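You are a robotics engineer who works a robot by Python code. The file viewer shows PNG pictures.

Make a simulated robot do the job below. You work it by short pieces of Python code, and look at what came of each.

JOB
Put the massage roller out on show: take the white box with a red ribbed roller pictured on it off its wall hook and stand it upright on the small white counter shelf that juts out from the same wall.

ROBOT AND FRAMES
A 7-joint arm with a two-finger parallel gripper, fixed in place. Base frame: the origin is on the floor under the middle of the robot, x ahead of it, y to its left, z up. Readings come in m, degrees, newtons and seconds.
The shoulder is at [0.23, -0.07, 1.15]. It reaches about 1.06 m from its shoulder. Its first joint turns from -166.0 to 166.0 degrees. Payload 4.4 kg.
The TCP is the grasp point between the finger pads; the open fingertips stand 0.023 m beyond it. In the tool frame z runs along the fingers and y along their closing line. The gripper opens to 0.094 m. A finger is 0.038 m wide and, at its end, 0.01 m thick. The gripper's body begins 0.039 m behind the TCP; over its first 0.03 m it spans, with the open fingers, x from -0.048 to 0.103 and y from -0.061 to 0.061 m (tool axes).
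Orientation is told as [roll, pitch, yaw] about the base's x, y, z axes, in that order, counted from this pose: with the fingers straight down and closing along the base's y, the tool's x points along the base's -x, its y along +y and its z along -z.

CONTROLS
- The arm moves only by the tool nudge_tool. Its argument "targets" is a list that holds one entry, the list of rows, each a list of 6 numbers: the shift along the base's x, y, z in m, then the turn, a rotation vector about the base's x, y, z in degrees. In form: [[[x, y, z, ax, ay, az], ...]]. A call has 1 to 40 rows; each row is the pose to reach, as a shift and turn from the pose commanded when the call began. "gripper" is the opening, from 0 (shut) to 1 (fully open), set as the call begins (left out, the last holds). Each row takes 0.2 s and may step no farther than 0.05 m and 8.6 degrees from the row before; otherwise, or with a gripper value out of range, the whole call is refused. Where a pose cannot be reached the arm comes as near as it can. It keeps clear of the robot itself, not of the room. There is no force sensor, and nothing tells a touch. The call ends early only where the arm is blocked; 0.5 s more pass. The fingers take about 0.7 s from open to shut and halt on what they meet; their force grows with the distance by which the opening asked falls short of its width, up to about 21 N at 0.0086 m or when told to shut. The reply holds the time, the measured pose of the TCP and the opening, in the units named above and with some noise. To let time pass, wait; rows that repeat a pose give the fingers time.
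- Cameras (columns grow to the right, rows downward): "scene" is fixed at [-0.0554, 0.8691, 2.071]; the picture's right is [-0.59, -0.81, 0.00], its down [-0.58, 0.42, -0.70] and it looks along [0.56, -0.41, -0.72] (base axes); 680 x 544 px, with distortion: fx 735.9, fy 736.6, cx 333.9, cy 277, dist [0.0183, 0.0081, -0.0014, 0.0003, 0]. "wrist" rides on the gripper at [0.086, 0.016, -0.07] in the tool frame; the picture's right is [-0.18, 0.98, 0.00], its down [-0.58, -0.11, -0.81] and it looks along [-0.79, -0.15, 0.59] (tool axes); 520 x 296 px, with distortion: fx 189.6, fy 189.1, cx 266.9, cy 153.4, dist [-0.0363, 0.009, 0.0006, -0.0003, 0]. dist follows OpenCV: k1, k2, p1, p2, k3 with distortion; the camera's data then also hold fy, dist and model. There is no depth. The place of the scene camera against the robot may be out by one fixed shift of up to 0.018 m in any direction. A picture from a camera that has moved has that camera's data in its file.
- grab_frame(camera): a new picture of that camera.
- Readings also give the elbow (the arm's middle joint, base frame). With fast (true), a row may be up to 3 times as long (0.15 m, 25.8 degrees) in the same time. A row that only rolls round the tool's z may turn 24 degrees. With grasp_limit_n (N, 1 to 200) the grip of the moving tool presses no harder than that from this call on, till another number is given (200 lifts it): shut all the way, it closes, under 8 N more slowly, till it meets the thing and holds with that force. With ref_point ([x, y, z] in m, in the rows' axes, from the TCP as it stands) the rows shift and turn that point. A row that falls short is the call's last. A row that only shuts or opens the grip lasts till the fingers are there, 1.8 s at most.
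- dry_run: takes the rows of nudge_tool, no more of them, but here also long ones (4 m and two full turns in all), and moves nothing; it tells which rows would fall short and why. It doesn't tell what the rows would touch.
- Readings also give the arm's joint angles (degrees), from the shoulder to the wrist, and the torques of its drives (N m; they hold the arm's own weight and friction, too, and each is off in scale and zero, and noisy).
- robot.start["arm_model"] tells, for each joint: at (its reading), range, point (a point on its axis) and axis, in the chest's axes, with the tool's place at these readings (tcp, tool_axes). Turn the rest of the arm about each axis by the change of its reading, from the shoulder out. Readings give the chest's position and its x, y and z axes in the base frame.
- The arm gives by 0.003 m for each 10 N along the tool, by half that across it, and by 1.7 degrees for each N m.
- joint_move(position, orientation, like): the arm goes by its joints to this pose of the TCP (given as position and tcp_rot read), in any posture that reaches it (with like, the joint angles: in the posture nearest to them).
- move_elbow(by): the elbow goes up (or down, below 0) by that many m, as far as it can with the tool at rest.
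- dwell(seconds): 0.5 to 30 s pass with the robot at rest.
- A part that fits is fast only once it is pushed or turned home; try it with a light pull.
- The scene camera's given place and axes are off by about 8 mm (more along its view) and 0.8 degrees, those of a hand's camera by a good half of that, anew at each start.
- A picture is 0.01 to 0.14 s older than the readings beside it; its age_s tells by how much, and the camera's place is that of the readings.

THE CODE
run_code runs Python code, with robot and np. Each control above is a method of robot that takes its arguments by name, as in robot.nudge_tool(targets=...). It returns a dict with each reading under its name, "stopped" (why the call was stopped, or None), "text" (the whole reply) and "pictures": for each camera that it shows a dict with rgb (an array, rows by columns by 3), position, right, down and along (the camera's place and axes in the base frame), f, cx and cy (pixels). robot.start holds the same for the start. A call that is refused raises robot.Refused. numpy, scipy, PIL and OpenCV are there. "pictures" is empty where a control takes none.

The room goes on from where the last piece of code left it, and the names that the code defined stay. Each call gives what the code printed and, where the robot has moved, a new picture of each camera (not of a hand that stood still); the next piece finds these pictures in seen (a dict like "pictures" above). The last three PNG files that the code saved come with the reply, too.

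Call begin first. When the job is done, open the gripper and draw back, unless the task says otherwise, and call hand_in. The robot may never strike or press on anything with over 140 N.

Request:
begin()

```text
The code runs in /workdir/runs/start0.
time_s: 0.0
position: [0.4921, 0.1174, 1.4766]
tcp_rot: [0.0, 0.1, 0.0]
opening: 0.0938
joint angles: [-28.0, -16.7, 5.6, 106.1, 1.6, 90.5, 33.3]
joint torques: [-0.51, -4.87, -0.18, -11.47, -0.01, 0.01, -0.09]
elbow: [0.144, -0.1102, 1.6089]
chest position: [0.2313, -0.0, 1.1495]
chest axes: [[1.0, -0.0002, -0.0009], [0.0002, 1.0, 0.0001], [0.0009, -0.0001, 1.0]]
at 0 s; pictures: scene, wrist
```

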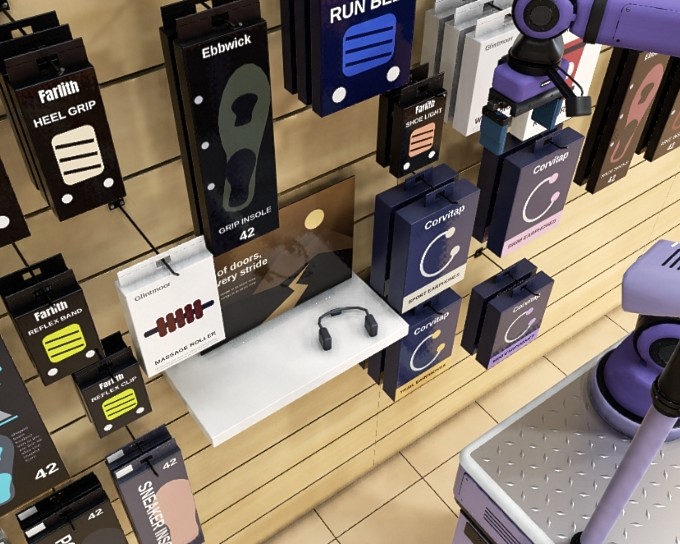

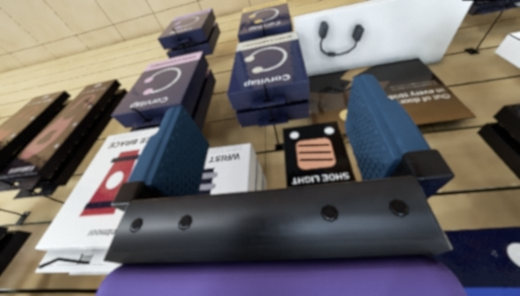

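```python
import cv2
from PIL import Image
s=robot.start
print({k:v for k,v in s.items() if k not in('pictures','text')})
for k,p in s['pictures'].items():
    print(k,{a:b for a,b in p.items() if a!='rgb'})
im=s['pictures']['scene']['rgb']
Image.fromarray(im).resize((1360,1088),Image.LANCZOS).save('a.png')
Image.fromarray(im[200:480,70:430]).resize((1440,1120),Image.LANCZOS).save('b.png')
```

```text
{'stopped': None, 'time_s': 0.0, 'position': [0.4921, 0.1174, 1.4766], 'tcp_rot': [0.0, 0.1, 0.0], 'opening': 0.0938, 'joint angles': [-28.0, -16.7, 5.6, 106.1, 1.6, 90.5, 33.3], 'joint torques': [-0.51, -4.87, -0.18, -11.47, -0.01, 0.01, -0.09], 'elbow': [0.144, -0.1102, 1.6089], 'chest position': [0.2313, -0.0, 1.1495], 'chest axes': [[1.0, -0.0002, -0.0009], [0.0002, 1.0, 0.0001], [0.0009, -0.0001, 1.0]], 'arm_model': {'at': [-27.97, -16.65, 5.56, 106.07, 1.59, 90.51, 33.33], 'range': [[-164.0, 164.0], [-84.0, 118.0], [-147.0, 147.0], [2.0, 147.0], [-164.0, 164.0], [-115.0, 115.0], [-172.0, 172.0]], 'point': [[-0.0009, -0.0699, -0.1595], [-0.001, -0.0699, 0.0005], [-0.0365, -0.0886, 0.1345], [-0.0861, -0.1102, 0.4592], [0.0235, -0.0367, 0.5023], [0.2585, 0.1178, 0.505], [0.2586, 0.1177, 0.435]], 'axis': [[0.0009, -0.0001, -1.0], [-0.4691, 0.8832, -0.0005], [-0.2539, -0.1343, 0.9579], [-0.5488, 0.8355, -0.0283], [0.8356, 0.5492, 0.0095], [-0.5493, 0.8356, -0.0007], [0.0008, -0.0002, -1.0]], 'slides': [False, False, False, False, False, False, False], 'tcp': [0.2587, 0.1177, 0.328], 'tool_axes': [[-1.0, 0.0002, -0.0008], [0.0002, 1.0, -0.0002], [0.0008, -0.0002, -1.0]]}}
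scene {'position': array([-0.0554,  0.8691,  2.071 ]), 'right': array([-0.592 , -0.8059,  0.    ]), 'down': array([-0.5783,  0.4248, -0.6965]), 'along': array([ 0.5613, -0.4124, -0.7176]), 'f': 735.9, 'cx': 333.9, 'cy': 277.0, 'fy': 736.6, 'dist': array([ 0.0183,  0.0081, -0.0014,  0.0003,  0.    ]), 'model': 'radial', 'age_s': 0.089}
wrist {'position': array([0.4041, 0.1343, 1.5455]), 'right': array([ 0.1857,  0.9826, -0.0011]), 'down': array([ 0.5822, -0.1091,  0.8057]), 'along': array([ 0.7915, -0.1502, -0.5923]), 'f': 189.6, 'cx': 266.9, 'cy': 153.4, 'fy': 189.1, 'dist': array([-0.0363,  0.009 ,  0.0006, -0.0003,  0.    ]), 'model': 'radial', 'age_s': 0.075}
at 0 s; pictures: a.png, b.png
```

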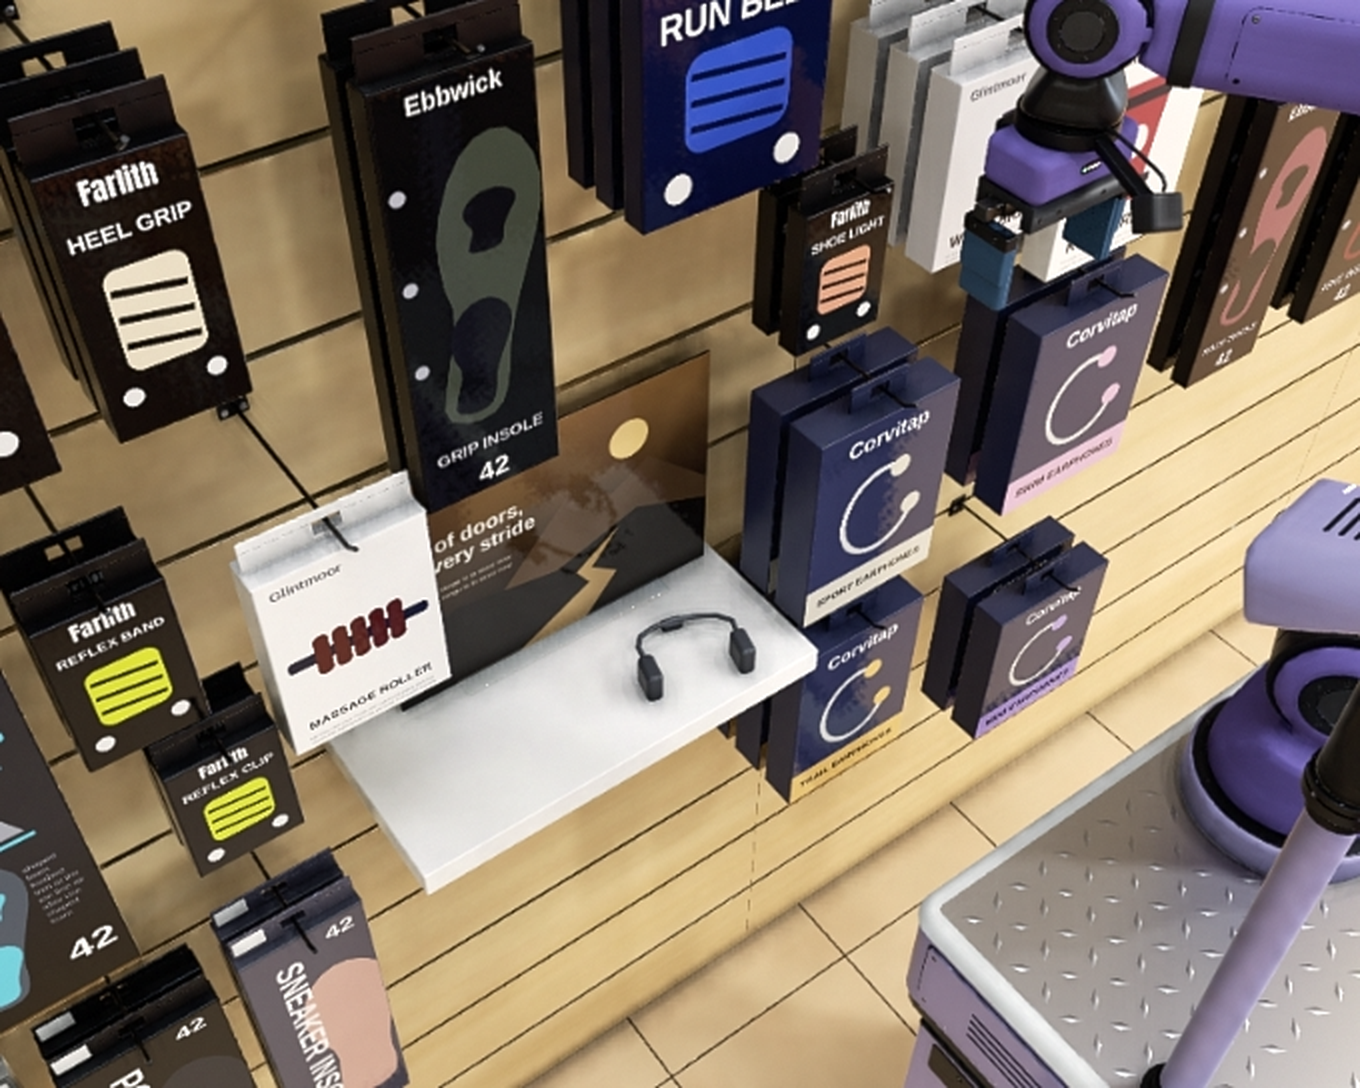

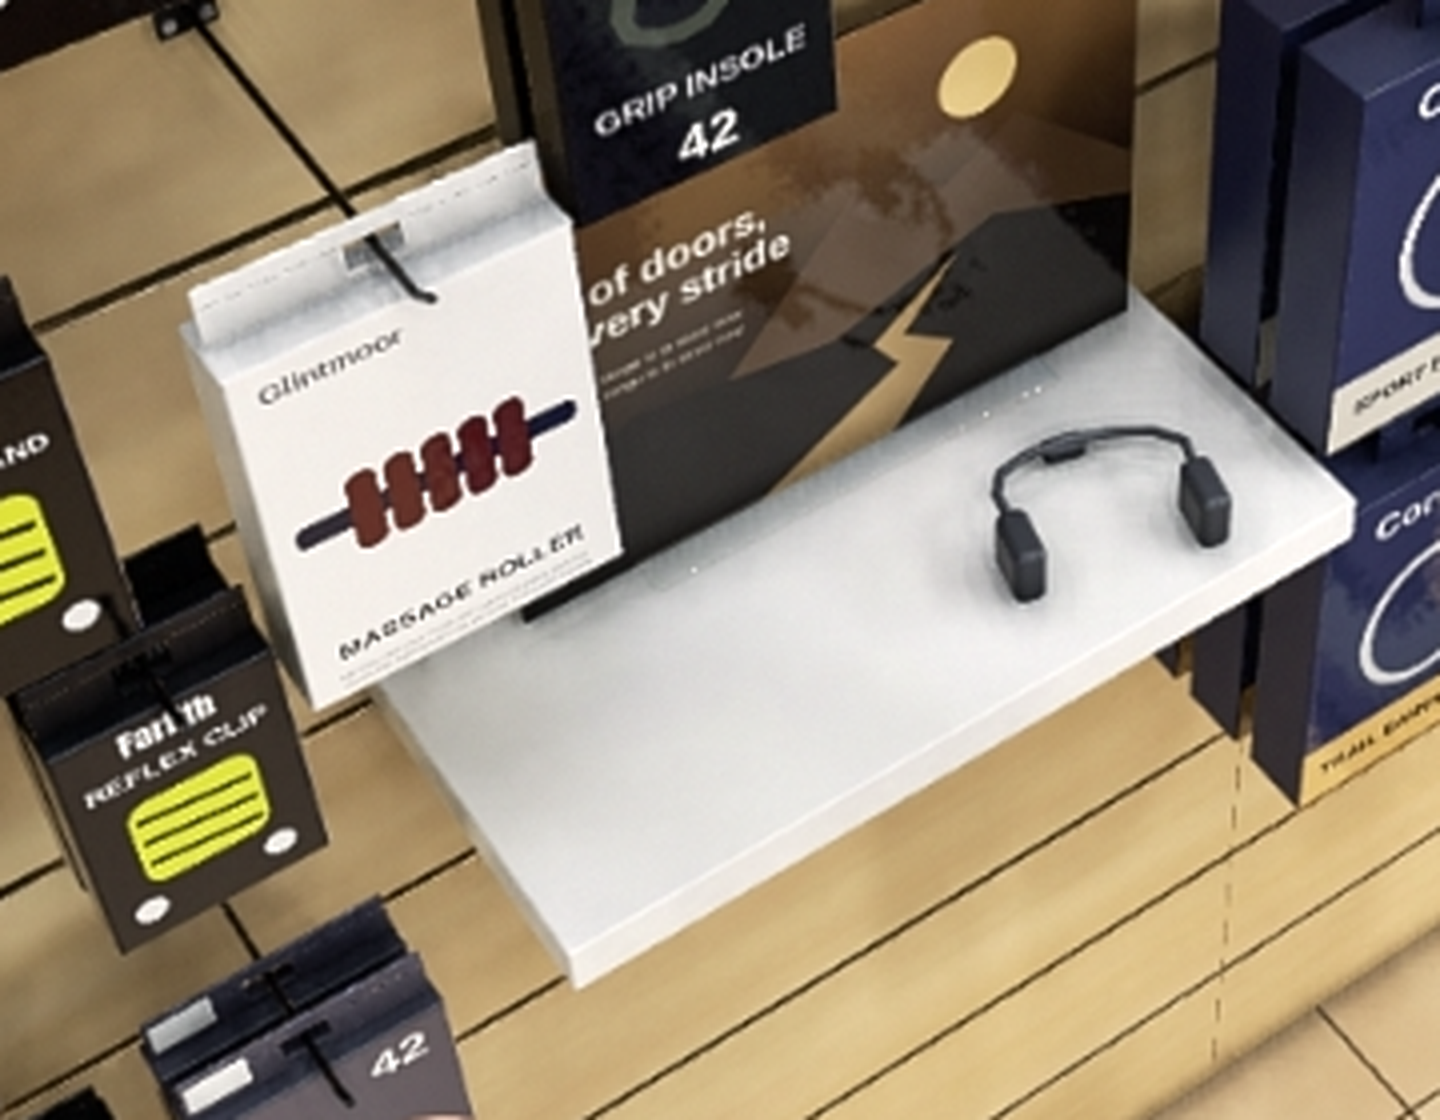

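```python
from scipy.spatial.transform import Rotation as Rot
def KD(p): return np.array([[p['f'],0,p['cx']],[0,p['fy'],p['cy']],[0,0,1]]),np.array(p['dist'],float)
def RC(p): return np.array([p['right'],p['down'],p['along']]).T
def ray(p,u,v):
    K,D=KD(p)
    n=cv2.undistortPointsIter(np.array([[[u,v]]],float),K,D,None,None,(3,100,1e-9))[0,0]
    d=RC(p)@np.array([n[0],n[1],1]); return np.array(p['position']),d/np.linalg.norm(d)
def proj(p,X):
    K,D=KD(p); X=np.atleast_2d(X).astype(float)
    c=(X-p['position'])@RC(p)
    return cv2.projectPoints(c,np.zeros(3),np.zeros(3),K,D)[0][:,0]
def tri(obs):
    A=np.zeros((3,3));b=np.zeros(3)
    for p,u,v in obs:
        o,d=ray(p,u,v);M=np.eye(3)-np.outer(d,d);A+=M;b+=M@o
    X=np.linalg.solve(A,b)
    return X.round(4),[ (proj(p,X)[0]-[u,v]).round(1).tolist() for p,u,v in obs]
def onpl(p,u,v,ax,val):
    o,d=ray(p,u,v);return (o+d*(val-o[ax])/d[ax]).round(4)
def crop(p,box,k,name,grid=True):
    x0,y0,x1,y1=box
    im=cv2.resize(np.ascontiguousarray(p['rgb'][y0:y1,x0:x1]),None,fx=k,fy=k,interpolation=cv2.INTER_CUBIC)
    if grid:
        st=10 if k>=6 else 20
        for x in range((x0//st+1)*st,x1,st):
            X=int((x-x0+.5)*k);cv2.line(im,(X,0),(X,8),(255,0,0),1);cv2.putText(im,str(x),(X-12,20),0,.4,(255,0,0),1)
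        for y in range((y0//st+1)*st,y1,st):
            Y=int((y-y0+.5)*k);cv2.line(im,(0,Y),(8,Y),(255,0,0),1);cv2.putText(im,str(y),(10,Y+4),0,.4,(255,0,0),1)
    Image.fromarray(im).save(name)
S0=s['pictures']['scene'];W0=s['pictures']['wrist']
crop(W0,(0,0,520,296),3,'a.png')
print(tri([(S0,325.5,343),(W0,358,33)]))
print(tri([(S0,371.5,326),(W0,323,29)]))
print(tri([(S0,314,219),(W0,358.5,76)]))
```

```text
(array([0.6746, 0.3483, 0.9585]), [[2.0, 2.1], [0.4, 2.0]])
(array([0.6497, 0.2507, 0.9611]), [[3.6, 3.2], [1.1, 3.5]])
(array([0.7193, 0.3062, 1.1752]), [[17.1, 22.4], [4.7, 21.1]])
at 0 s; pictures: a.png
```

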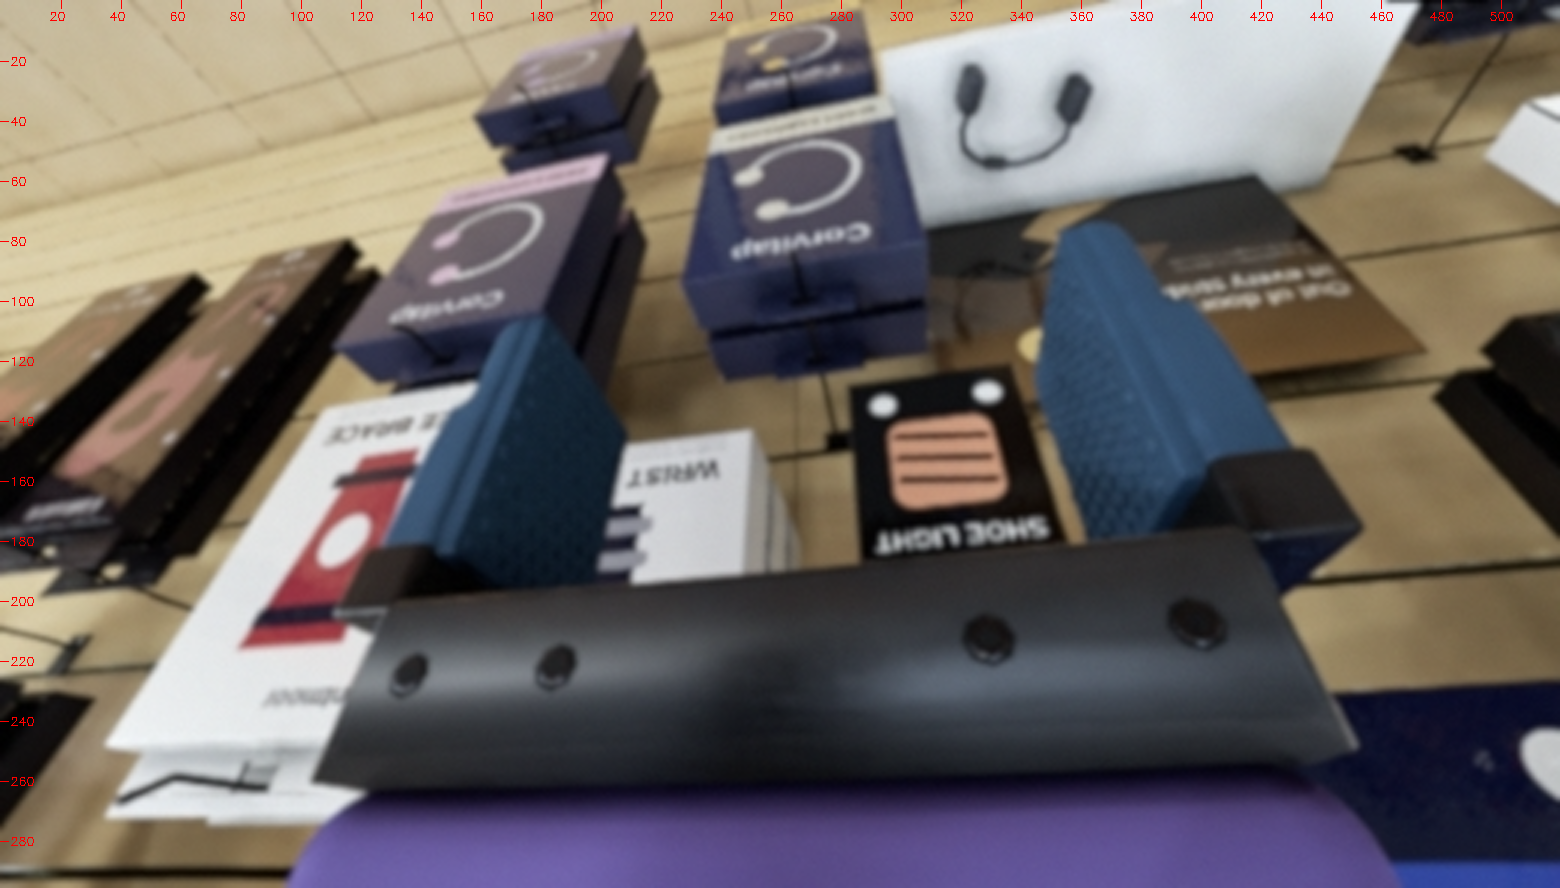

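```python
print('poster BL',tri([(S0,201.5,355),(W0,418,58)]))
print('shelf FR',tri([(S0,408.5,324),(W0,294,17)]))
for n,uv in dict(FL=(213,438),FR=(408.5,324),BR=(354,272),BL=(164,371)).items(): print(n,onpl(S0,*uv,2,0.95))
for x in (0.6,0.63,0.66,0.7):
  print(x,[onpl(S0,*uv,0,x).tolist() for uv in [(126,294),(212.5,254),(225.5,337),(149,377),(178,274)]])
print(onpl(S0,116,205,0,0.8))
print(robot.start['text'])
```

```text
poster BL (array([0.7899, 0.5555, 0.9535]), [[2.7, 3.9], [0.2, 2.9]])
shelf FR (array([0.6157, 0.1768, 0.9452]), [[5.8, 4.1], [2.3, 5.2]])
FL [0.6304 0.6278 0.95  ]
FR [0.6277 0.1822 0.95  ]
BR [0.808  0.1815 0.95  ]
BL [0.8121 0.6297 0.95  ]
0.6 [[0.6, 0.7085, 1.3984], [0.6, 0.5857, 1.3973], [0.6, 0.5867, 1.2271], [0.6, 0.7109, 1.228], [0.6, 0.6375, 1.391]]
0.63 [[0.63, 0.7012, 1.3676], [0.63, 0.5727, 1.3664], [0.63, 0.5738, 1.1885], [0.63, 0.7036, 1.1894], [0.63, 0.6269, 1.3599]]
0.66 [[0.66, 0.6938, 1.3368], [0.66, 0.5597, 1.3356], [0.66, 0.5609, 1.1498], [0.66, 0.6964, 1.1508], [0.66, 0.6163, 1.3287]]
0.7 [[0.7, 0.684, 1.2958], [0.7, 0.5424, 1.2945], [0.7, 0.5436, 1.0983], [0.7, 0.6867, 1.0994], [0.7, 0.6021, 1.2872]]
[0.8    0.6364 1.3698]
time_s: 0.0
position: [0.4921, 0.1174, 1.4766]
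tcp_rot: [0.0, 0.1, 0.0]
opening: 0.0938
joint angles: [-28.0, -16.7, 5.6, 106.1, 1.6, 90.5, 33.3]
joint torques: [-0.51, -4.87, -0.18, -11.47, -0.01, 0.01, -0.09]
elbow: [0.144, -0.1102, 1.6089]
chest position: [0.2313, -0.0, 1.1495]
chest axes: [[1.0, -0.0002, -0.0009], [0.0002, 1.0, 0.0001], [0.0009, -0.0001, 1.0]]
at 0 s; pictures: none, as the robot has not moved
```

```python
R0=np.diag([-1.,1,-1])
def Rof(rpy): return Rot.from_euler('xyz',rpy,degrees=True).as_matrix()@R0
def rpyof(R): return Rot.from_matrix(R@R0.T).as_euler('xyz',degrees=True)
cmd={'p':np.array(s['position']),'R':Rof([0,0,0])}
def rows_to(wps,step=0.03,astep=6):
    rows=[];p0,Ra=cmd['p'],cmd['R']
    for p,R in wps:
        p=np.array(p,float); R=Ra if R is None else R
        rv=Rot.from_matrix(R@Ra.T).as_rotvec()
        n=max(1,int(np.ceil(max(np.linalg.norm(p-p0)/step,np.degrees(np.linalg.norm(rv))/astep))))
        for i in range(1,n+1):
            t=i/n
            Ri=Rot.from_rotvec(rv*t).as_matrix()@Ra
            rows.append(list(p0+(p-p0)*t-cmd['p'])+list(Rot.from_matrix(Ri@cmd['R'].T).as_rotvec(degrees=True)))
        p0,Ra=p,R
    return [[float(x) for x in r] for r in rows],p0,Ra
def show(r):
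    print({k:r[k] for k in ('stopped','time_s','position','tcp_rot','opening','joint angles','joint torques','elbow') if k in r})
def go(wps,step=0.03,astep=6,hold=0,**kw):
    global last
    rows,p,R=rows_to(wps,step,astep)
    rows+= [rows[-1]]*hold
    assert len(rows)<=40,len(rows)
    r=robot.nudge_tool(targets=[rows],**kw);last=r
    cmd['p'],cmd['R']=p,R
    show(r)
    e=np.array(r['position'])-p; ea=Rot.from_matrix(Rof(r['tcp_rot'])@R.T).as_rotvec(degrees=True)
    print('  err',e.round(4),ea.round(2))
    if r['stopped'] or np.linalg.norm(e)>0.008: print(r['text']); raise RuntimeError('short')
    return r
def dry(wps,step=0.05,astep=8):
    rows,p,R=rows_to(wps,step,astep)
    print(robot.dry_run(targets=[rows])['text'])
def grab(c='wrist'):
    return robot.grab_frame(camera=c)['pictures'][c]
V={}
r=go([((0.45,0.2,1.47),None),((0.45,0.42,1.42),None)])
V[1]=grab()
r=go([((0.45,0.62,1.40),None)])
V[2]=grab()
crop(V[1],(0,0,520,296),3,'a.png');crop(V[2],(0,0,520,296),3,'b.png')
```

```text
{'stopped': None, 'time_s': 3.6, 'position': [0.4482, 0.4196, 1.4227], 'tcp_rot': [0.0, 0.1, 0.0], 'opening': 0.0938, 'joint angles': [-41.2, 10.8, 29.9, 86.5, -5.3, 84.1, 71.2], 'joint torques': [-0.1, -18.82, 1.39, -11.27, 0.03, -0.12, -0.1], 'elbow': [0.3077, 0.0233, 1.6026]}
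  err [-0.0018 -0.0004  0.0027] [0.  0.1 0. ]
{'stopped': None, 'time_s': 5.5, 'position': [0.4499, 0.6175, 1.4006], 'tcp_rot': [-0.1, 0.1, -0.1], 'opening': 0.0938, 'joint angles': [-60.4, 38.7, 28.0, 47.7, -17.1, 96.7, 80.9], 'joint torques': [-0.51, -32.81, 3.29, -10.4, 0.02, -0.1, -0.11], 'elbow': [0.3729, 0.2197, 1.4928]}
  err [-0.0001 -0.0025  0.0006] [-0.1  0.1 -0.1]
at 5 s; pictures: scene, wrist, a.png, b.png
```

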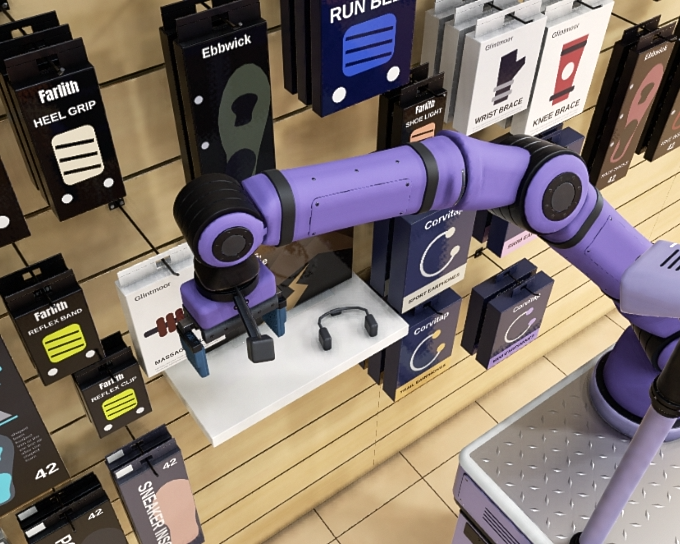

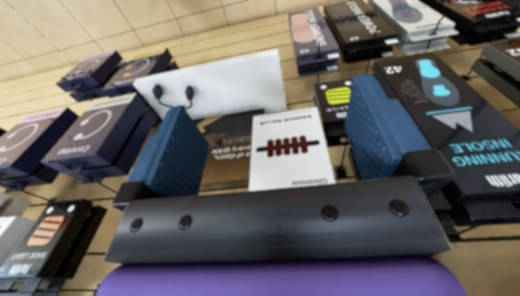

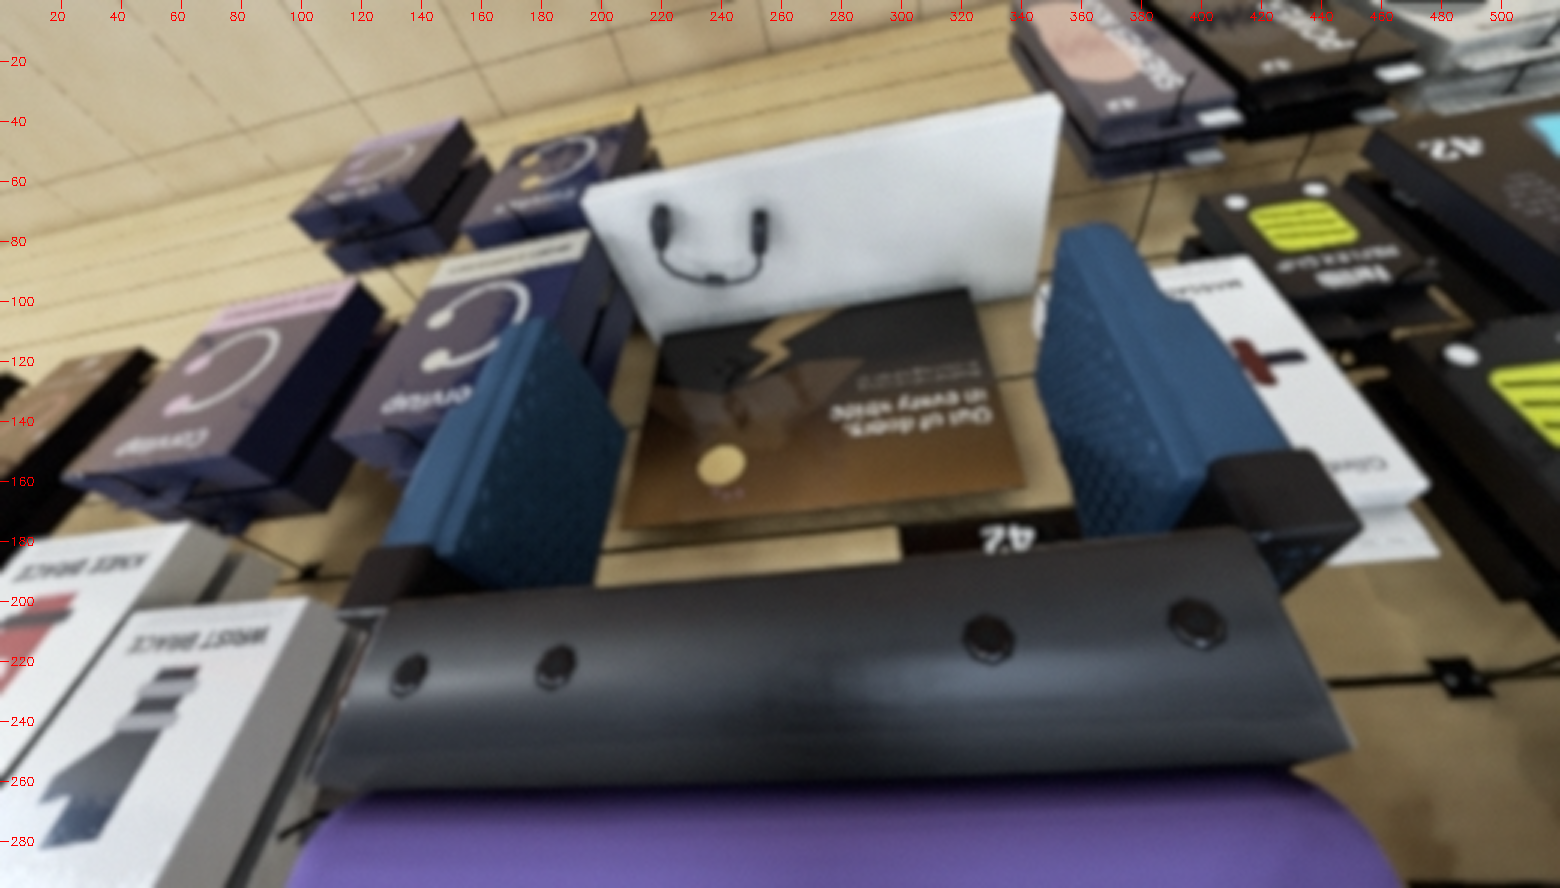

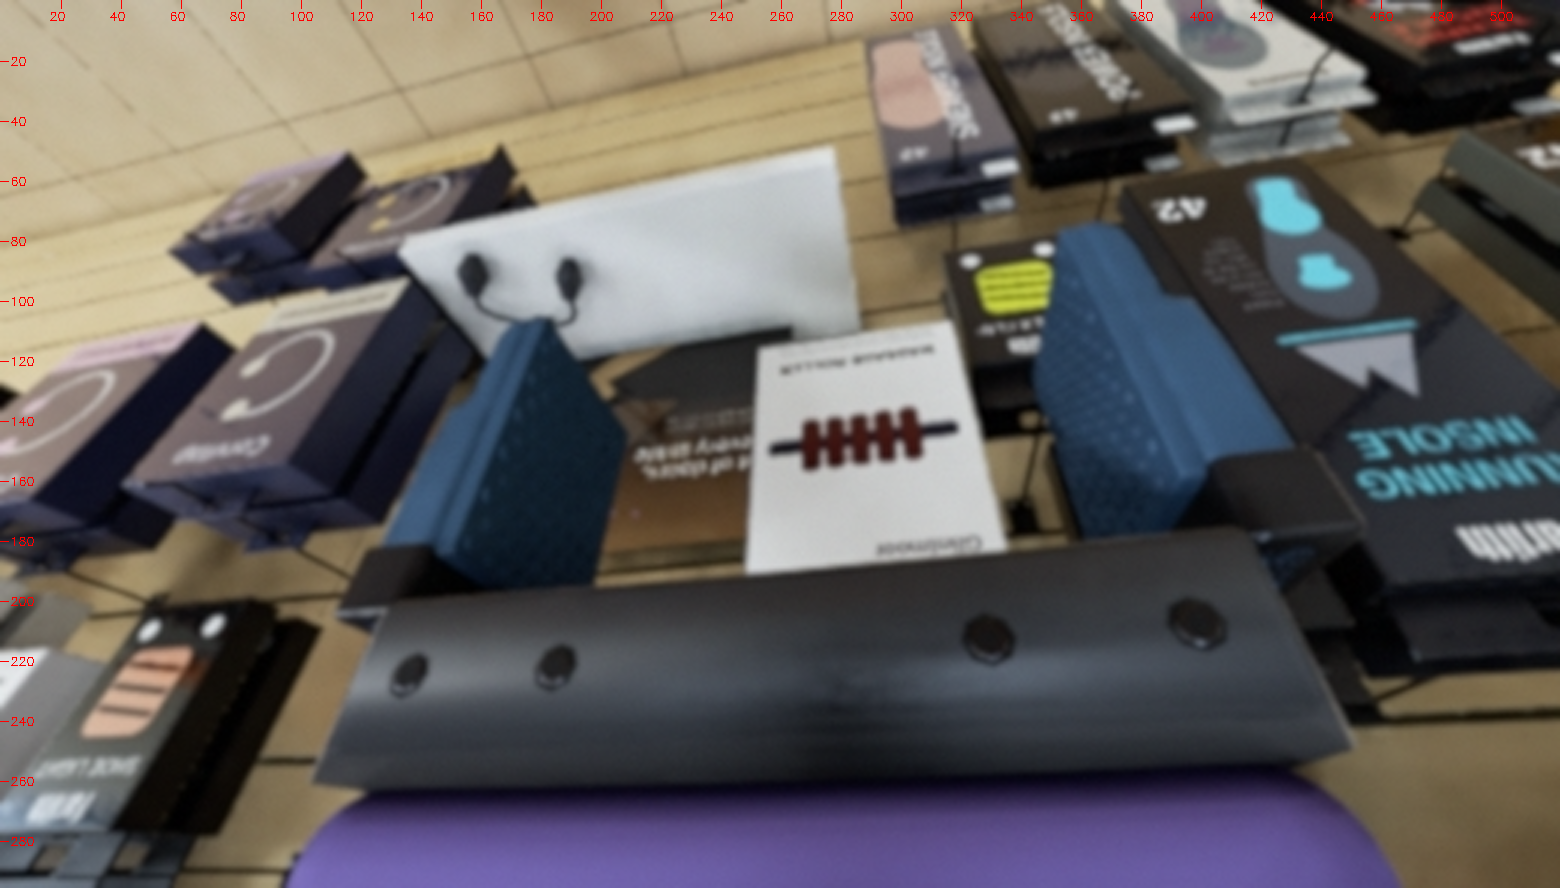

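```python
print('box BL',tri([(V[1],416.5,85),(V[2],317,106.5)]),tri([(V[1],416.5,85),(V[2],317,106.5),(S0,149,377)]))
print('box BR',tri([(V[2],252.5,115),(S0,225.5,337)]))
print('box TL',tri([(V[1],476,161),(S0,126,294)]))
print('poster BL',tri([(W0,418,58),(V[1],322,95.5),(V[2],263.5,108)]))
print('shelf FL',tri([(V[1],353.5,36),(V[2],278,52)]))
r=go([((0.47,0.62,1.38),Rof([0,-22,0]))])
V[3]=grab()
r=go([((0.47,0.48,1.38),Rof([0,-22,20]))])
V[4]=grab()
crop(V[3],(0,0,520,296),3,'a.png');crop(V[4],(0,0,520,296),3,'b.png')
```

```text
box BL (array([0.6268, 0.6873, 1.1654]), [[0.0, 0.3], [-0.1, -0.3]]) (array([0.6435, 0.6954, 1.1541]), [[-1.9, 3.4], [2.8, 1.8], [5.2, 5.5]])
box BR (array([0.8141, 0.4949, 0.9503]), [[-0.1, 0.2], [-0.1, 0.5]])
box TL (array([0.6451, 0.6983, 1.3435]), [[-1.3, 4.0], [0.8, 4.6]])
poster BL (array([0.7748, 0.5434, 0.9659]), [[0.0, 0.9], [0.1, -0.6], [-0.3, -0.2]])
shelf FL (array([0.6046, 0.6181, 0.9586]), [[0.0, -0.7], [0.1, 0.6]])
{'stopped': None, 'time_s': 6.9, 'position': [0.4671, 0.6207, 1.3802], 'tcp_rot': [0.1, -21.8, -0.1], 'opening': 0.0938, 'joint angles': [-65.6, 34.9, 20.6, 57.5, -33.3, 86.4, 83.6], 'joint torques': [-0.16, -32.55, 2.16, -11.12, -0.53, -0.06, -0.03], 'elbow': [0.3396, 0.2075, 1.5106]}
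  err [-0.0029  0.0007  0.0002] [ 0.09  0.2  -0.06]
{'stopped': None, 'time_s': 8.4, 'position': [0.4674, 0.4795, 1.3803], 'tcp_rot': [0.3, -22.1, 19.8], 'opening': 0.0938, 'joint angles': [-51.5, 13.4, 24.8, 90.6, -25.8, 65.9, 63.5], 'joint torques': [-1.06, -20.51, 1.21, -11.75, -0.41, -0.17, -0.03], 'elbow': [0.3039, 0.0541, 1.5941]}
  err [-0.0026 -0.0005  0.0003] [ 0.3   0.   -0.09]
at 8 s; pictures: scene, wrist, a.png, b.png
```

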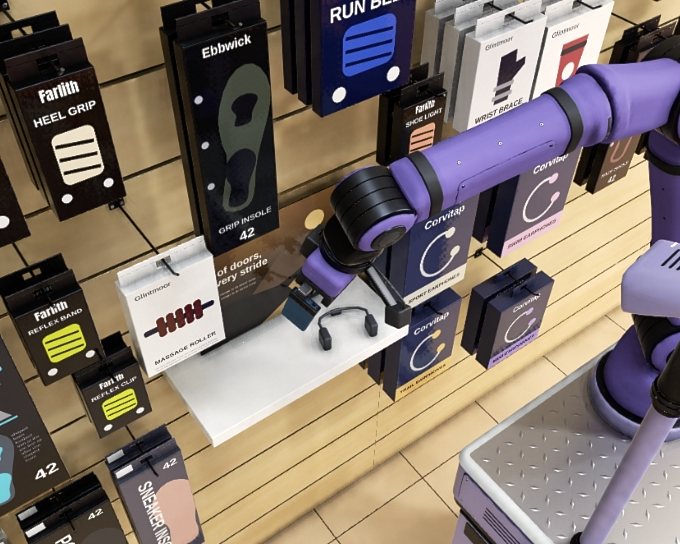

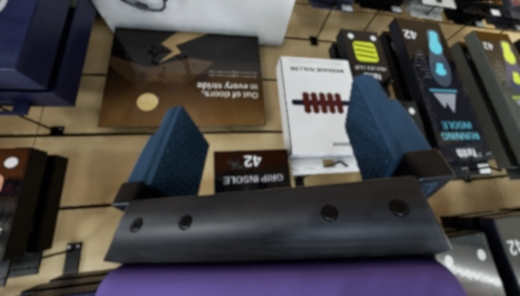

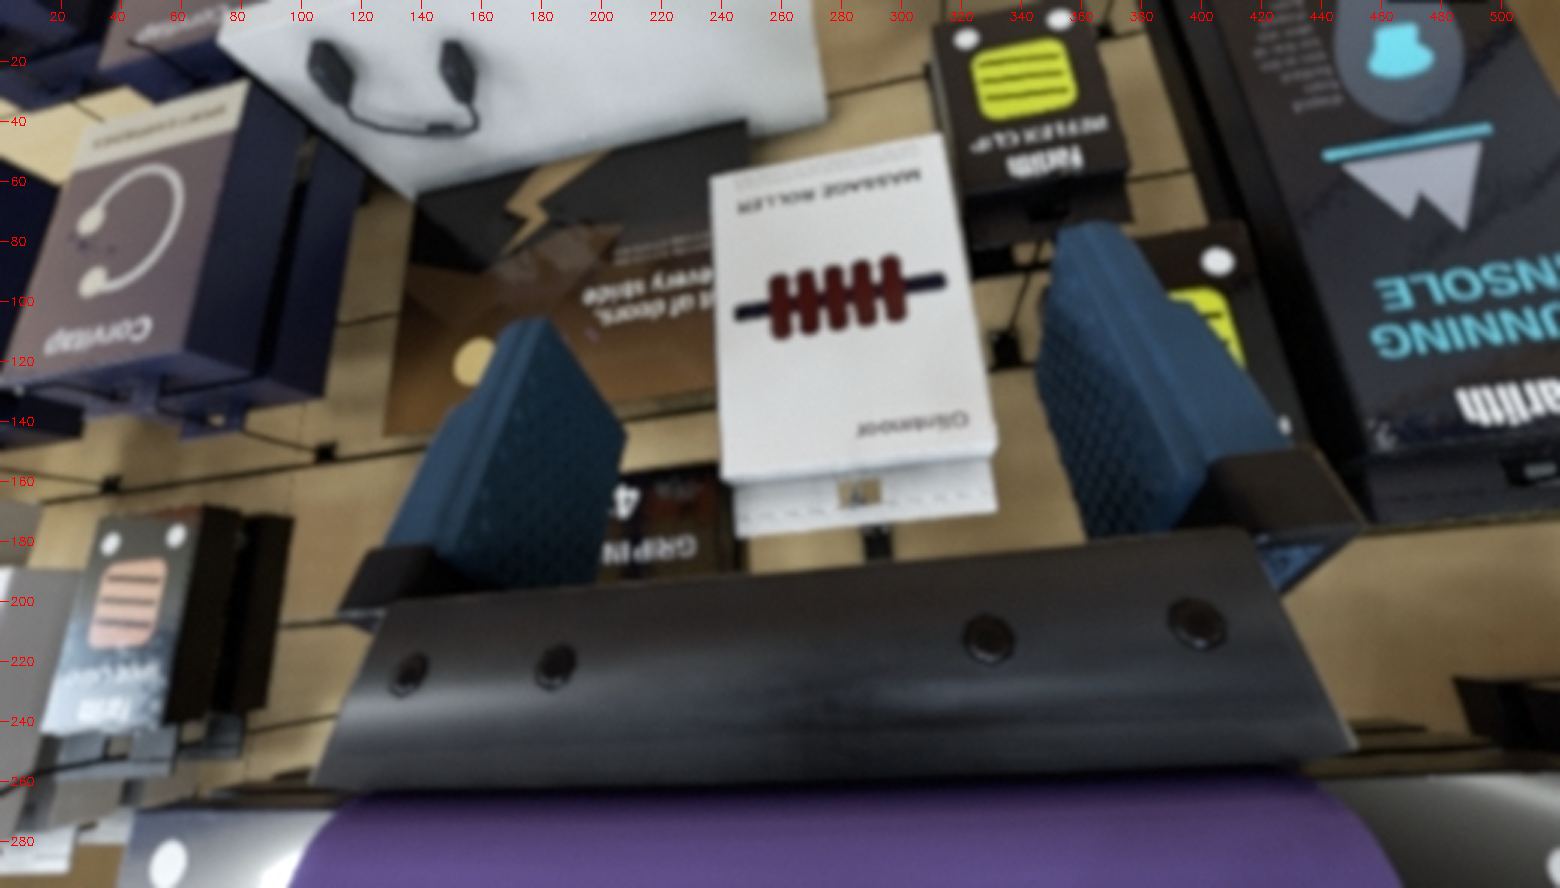

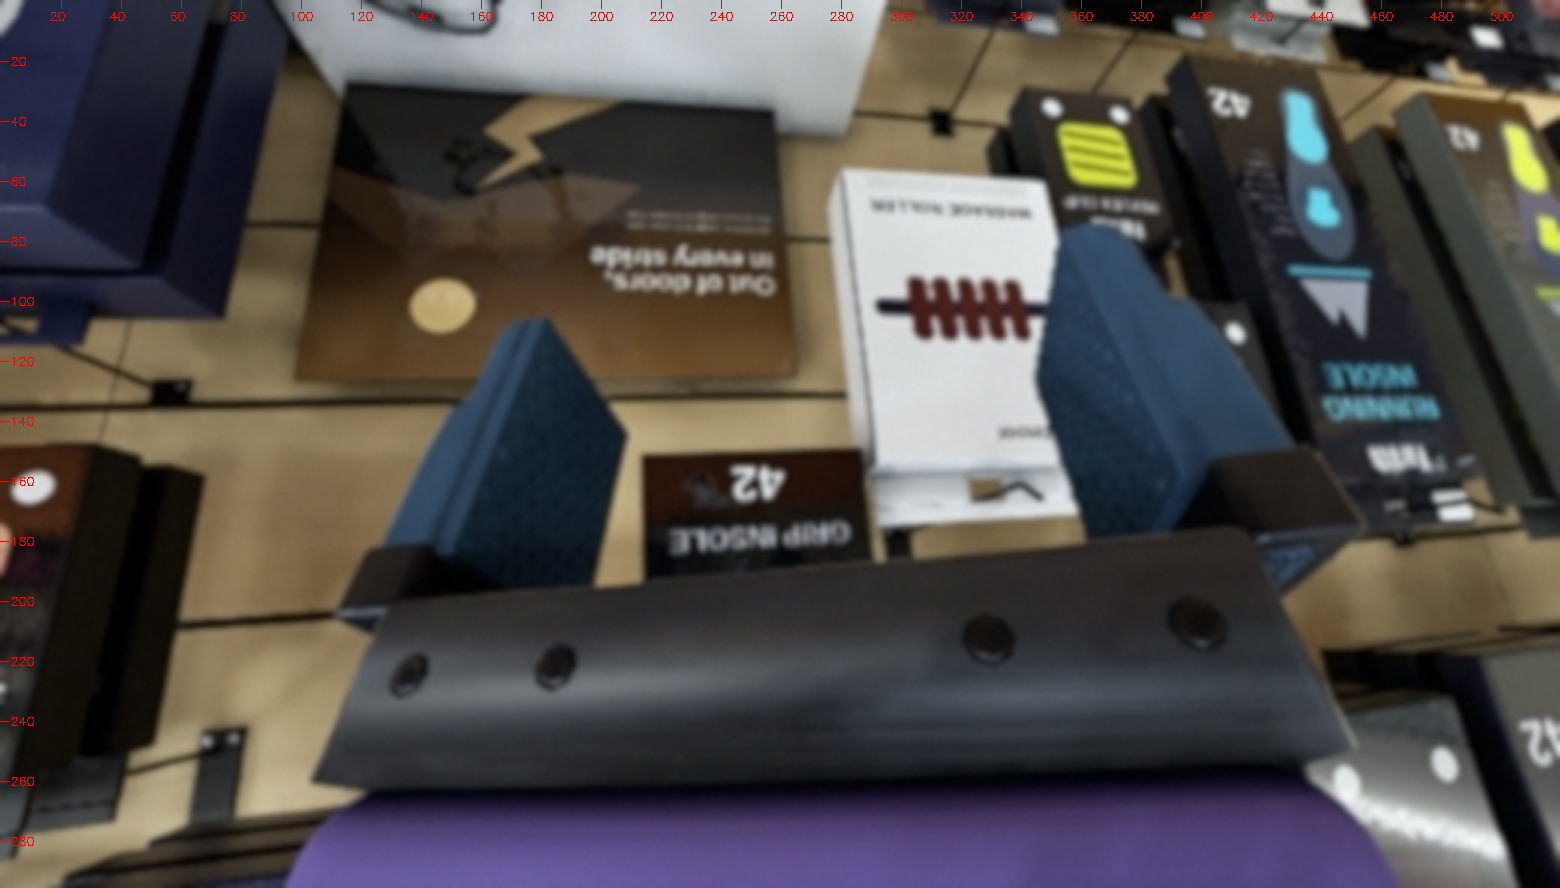

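```python
r=go([((0.52,0.50,1.38),Rof([0,-28,42]))])
V[5]=grab()
crop(V[3],(225,30,345,195),7,'a.png');crop(V[4],(260,40,380,195),7,'b.png');crop(V[5],(0,0,520,296),3,'c.png')
```

```text
{'stopped': None, 'time_s': 9.6, 'position': [0.5188, 0.5013, 1.3806], 'tcp_rot': [0.2, -27.8, 41.8], 'opening': 0.0938, 'joint angles': [-44.6, 15.0, 27.2, 89.7, -24.1, 53.8, 38.1], 'joint torques': [-0.62, -21.67, 1.84, -11.95, -0.36, -0.52, -0.02], 'elbow': [0.3285, 0.0542, 1.5916]}
  err [-0.0012  0.0013  0.0006] [-0.    0.27 -0.11]
at 10 s; pictures: scene, wrist, a.png, b.png, c.png
```

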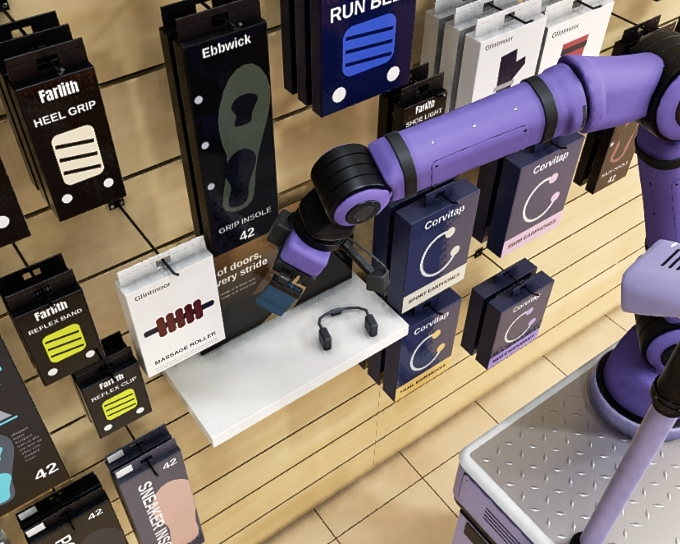

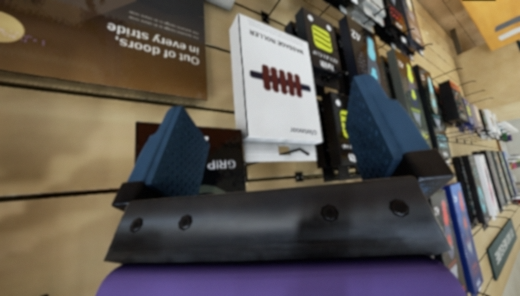

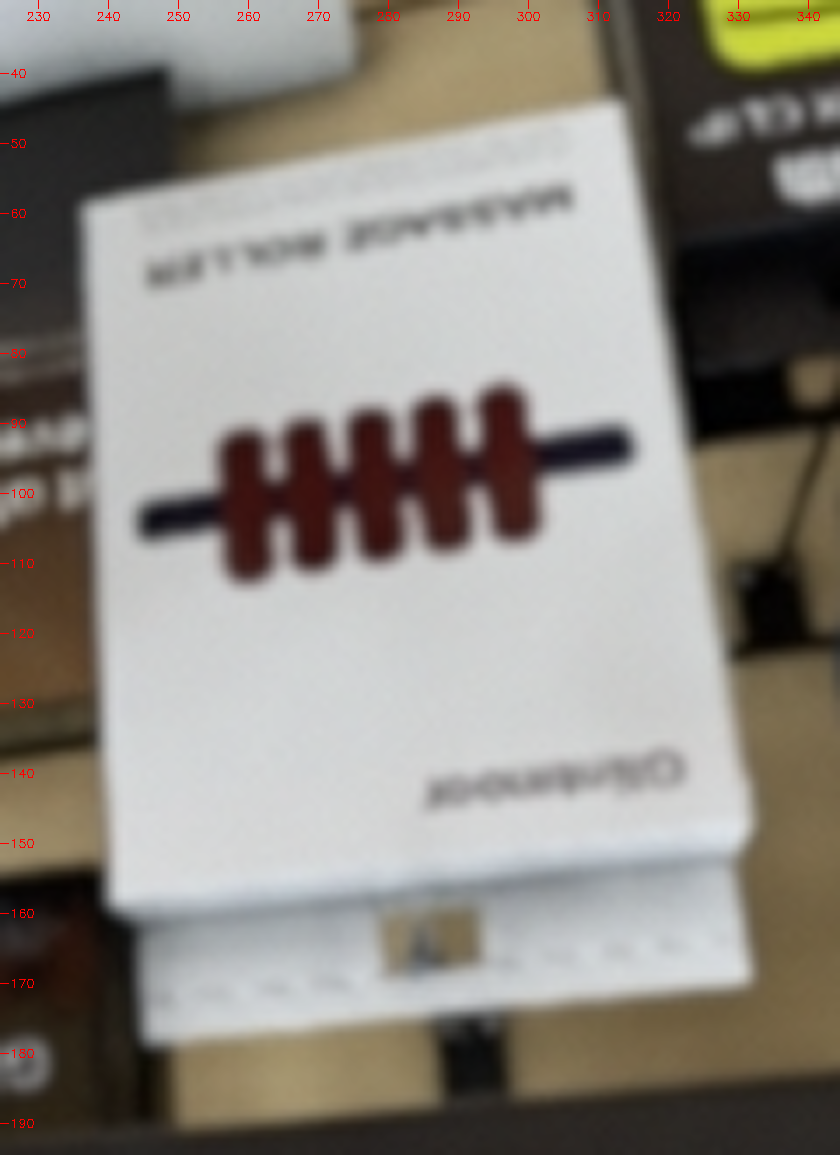

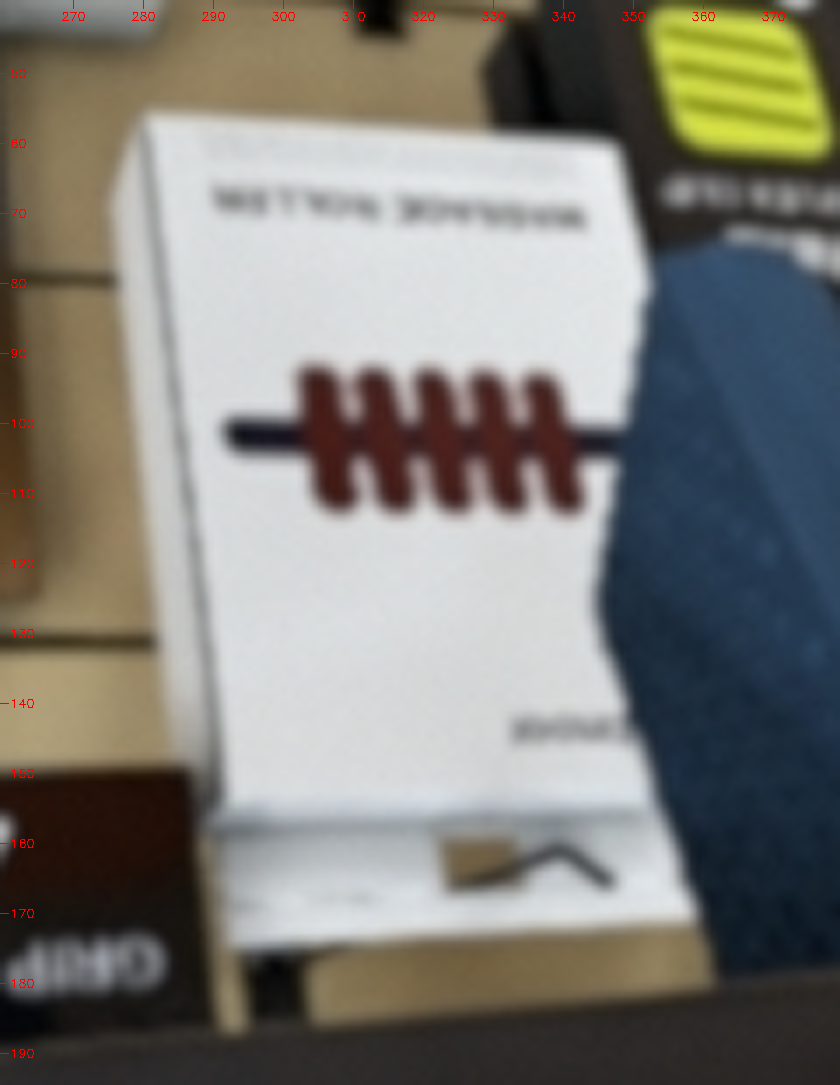

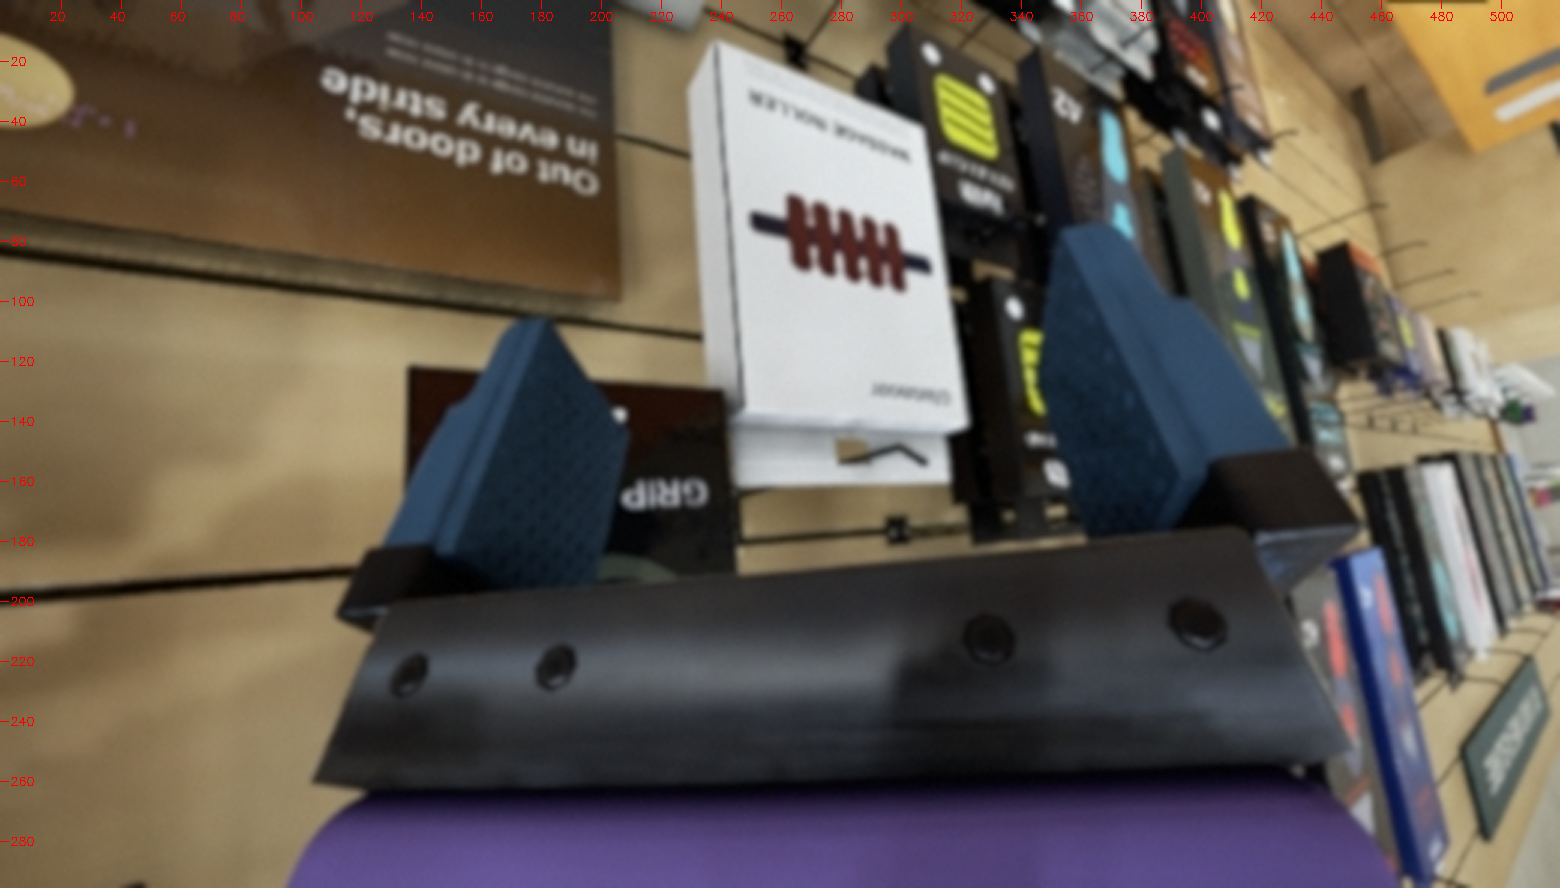

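```python
crop(V[5],(215,0,335,170),7,'a.png');crop(S0,(100,185,240,385),6,'b.png');crop(V[5],(265,135,325,175),18,'c.png')
```

```text
at 10 s; pictures: a.png, b.png, c.png
```

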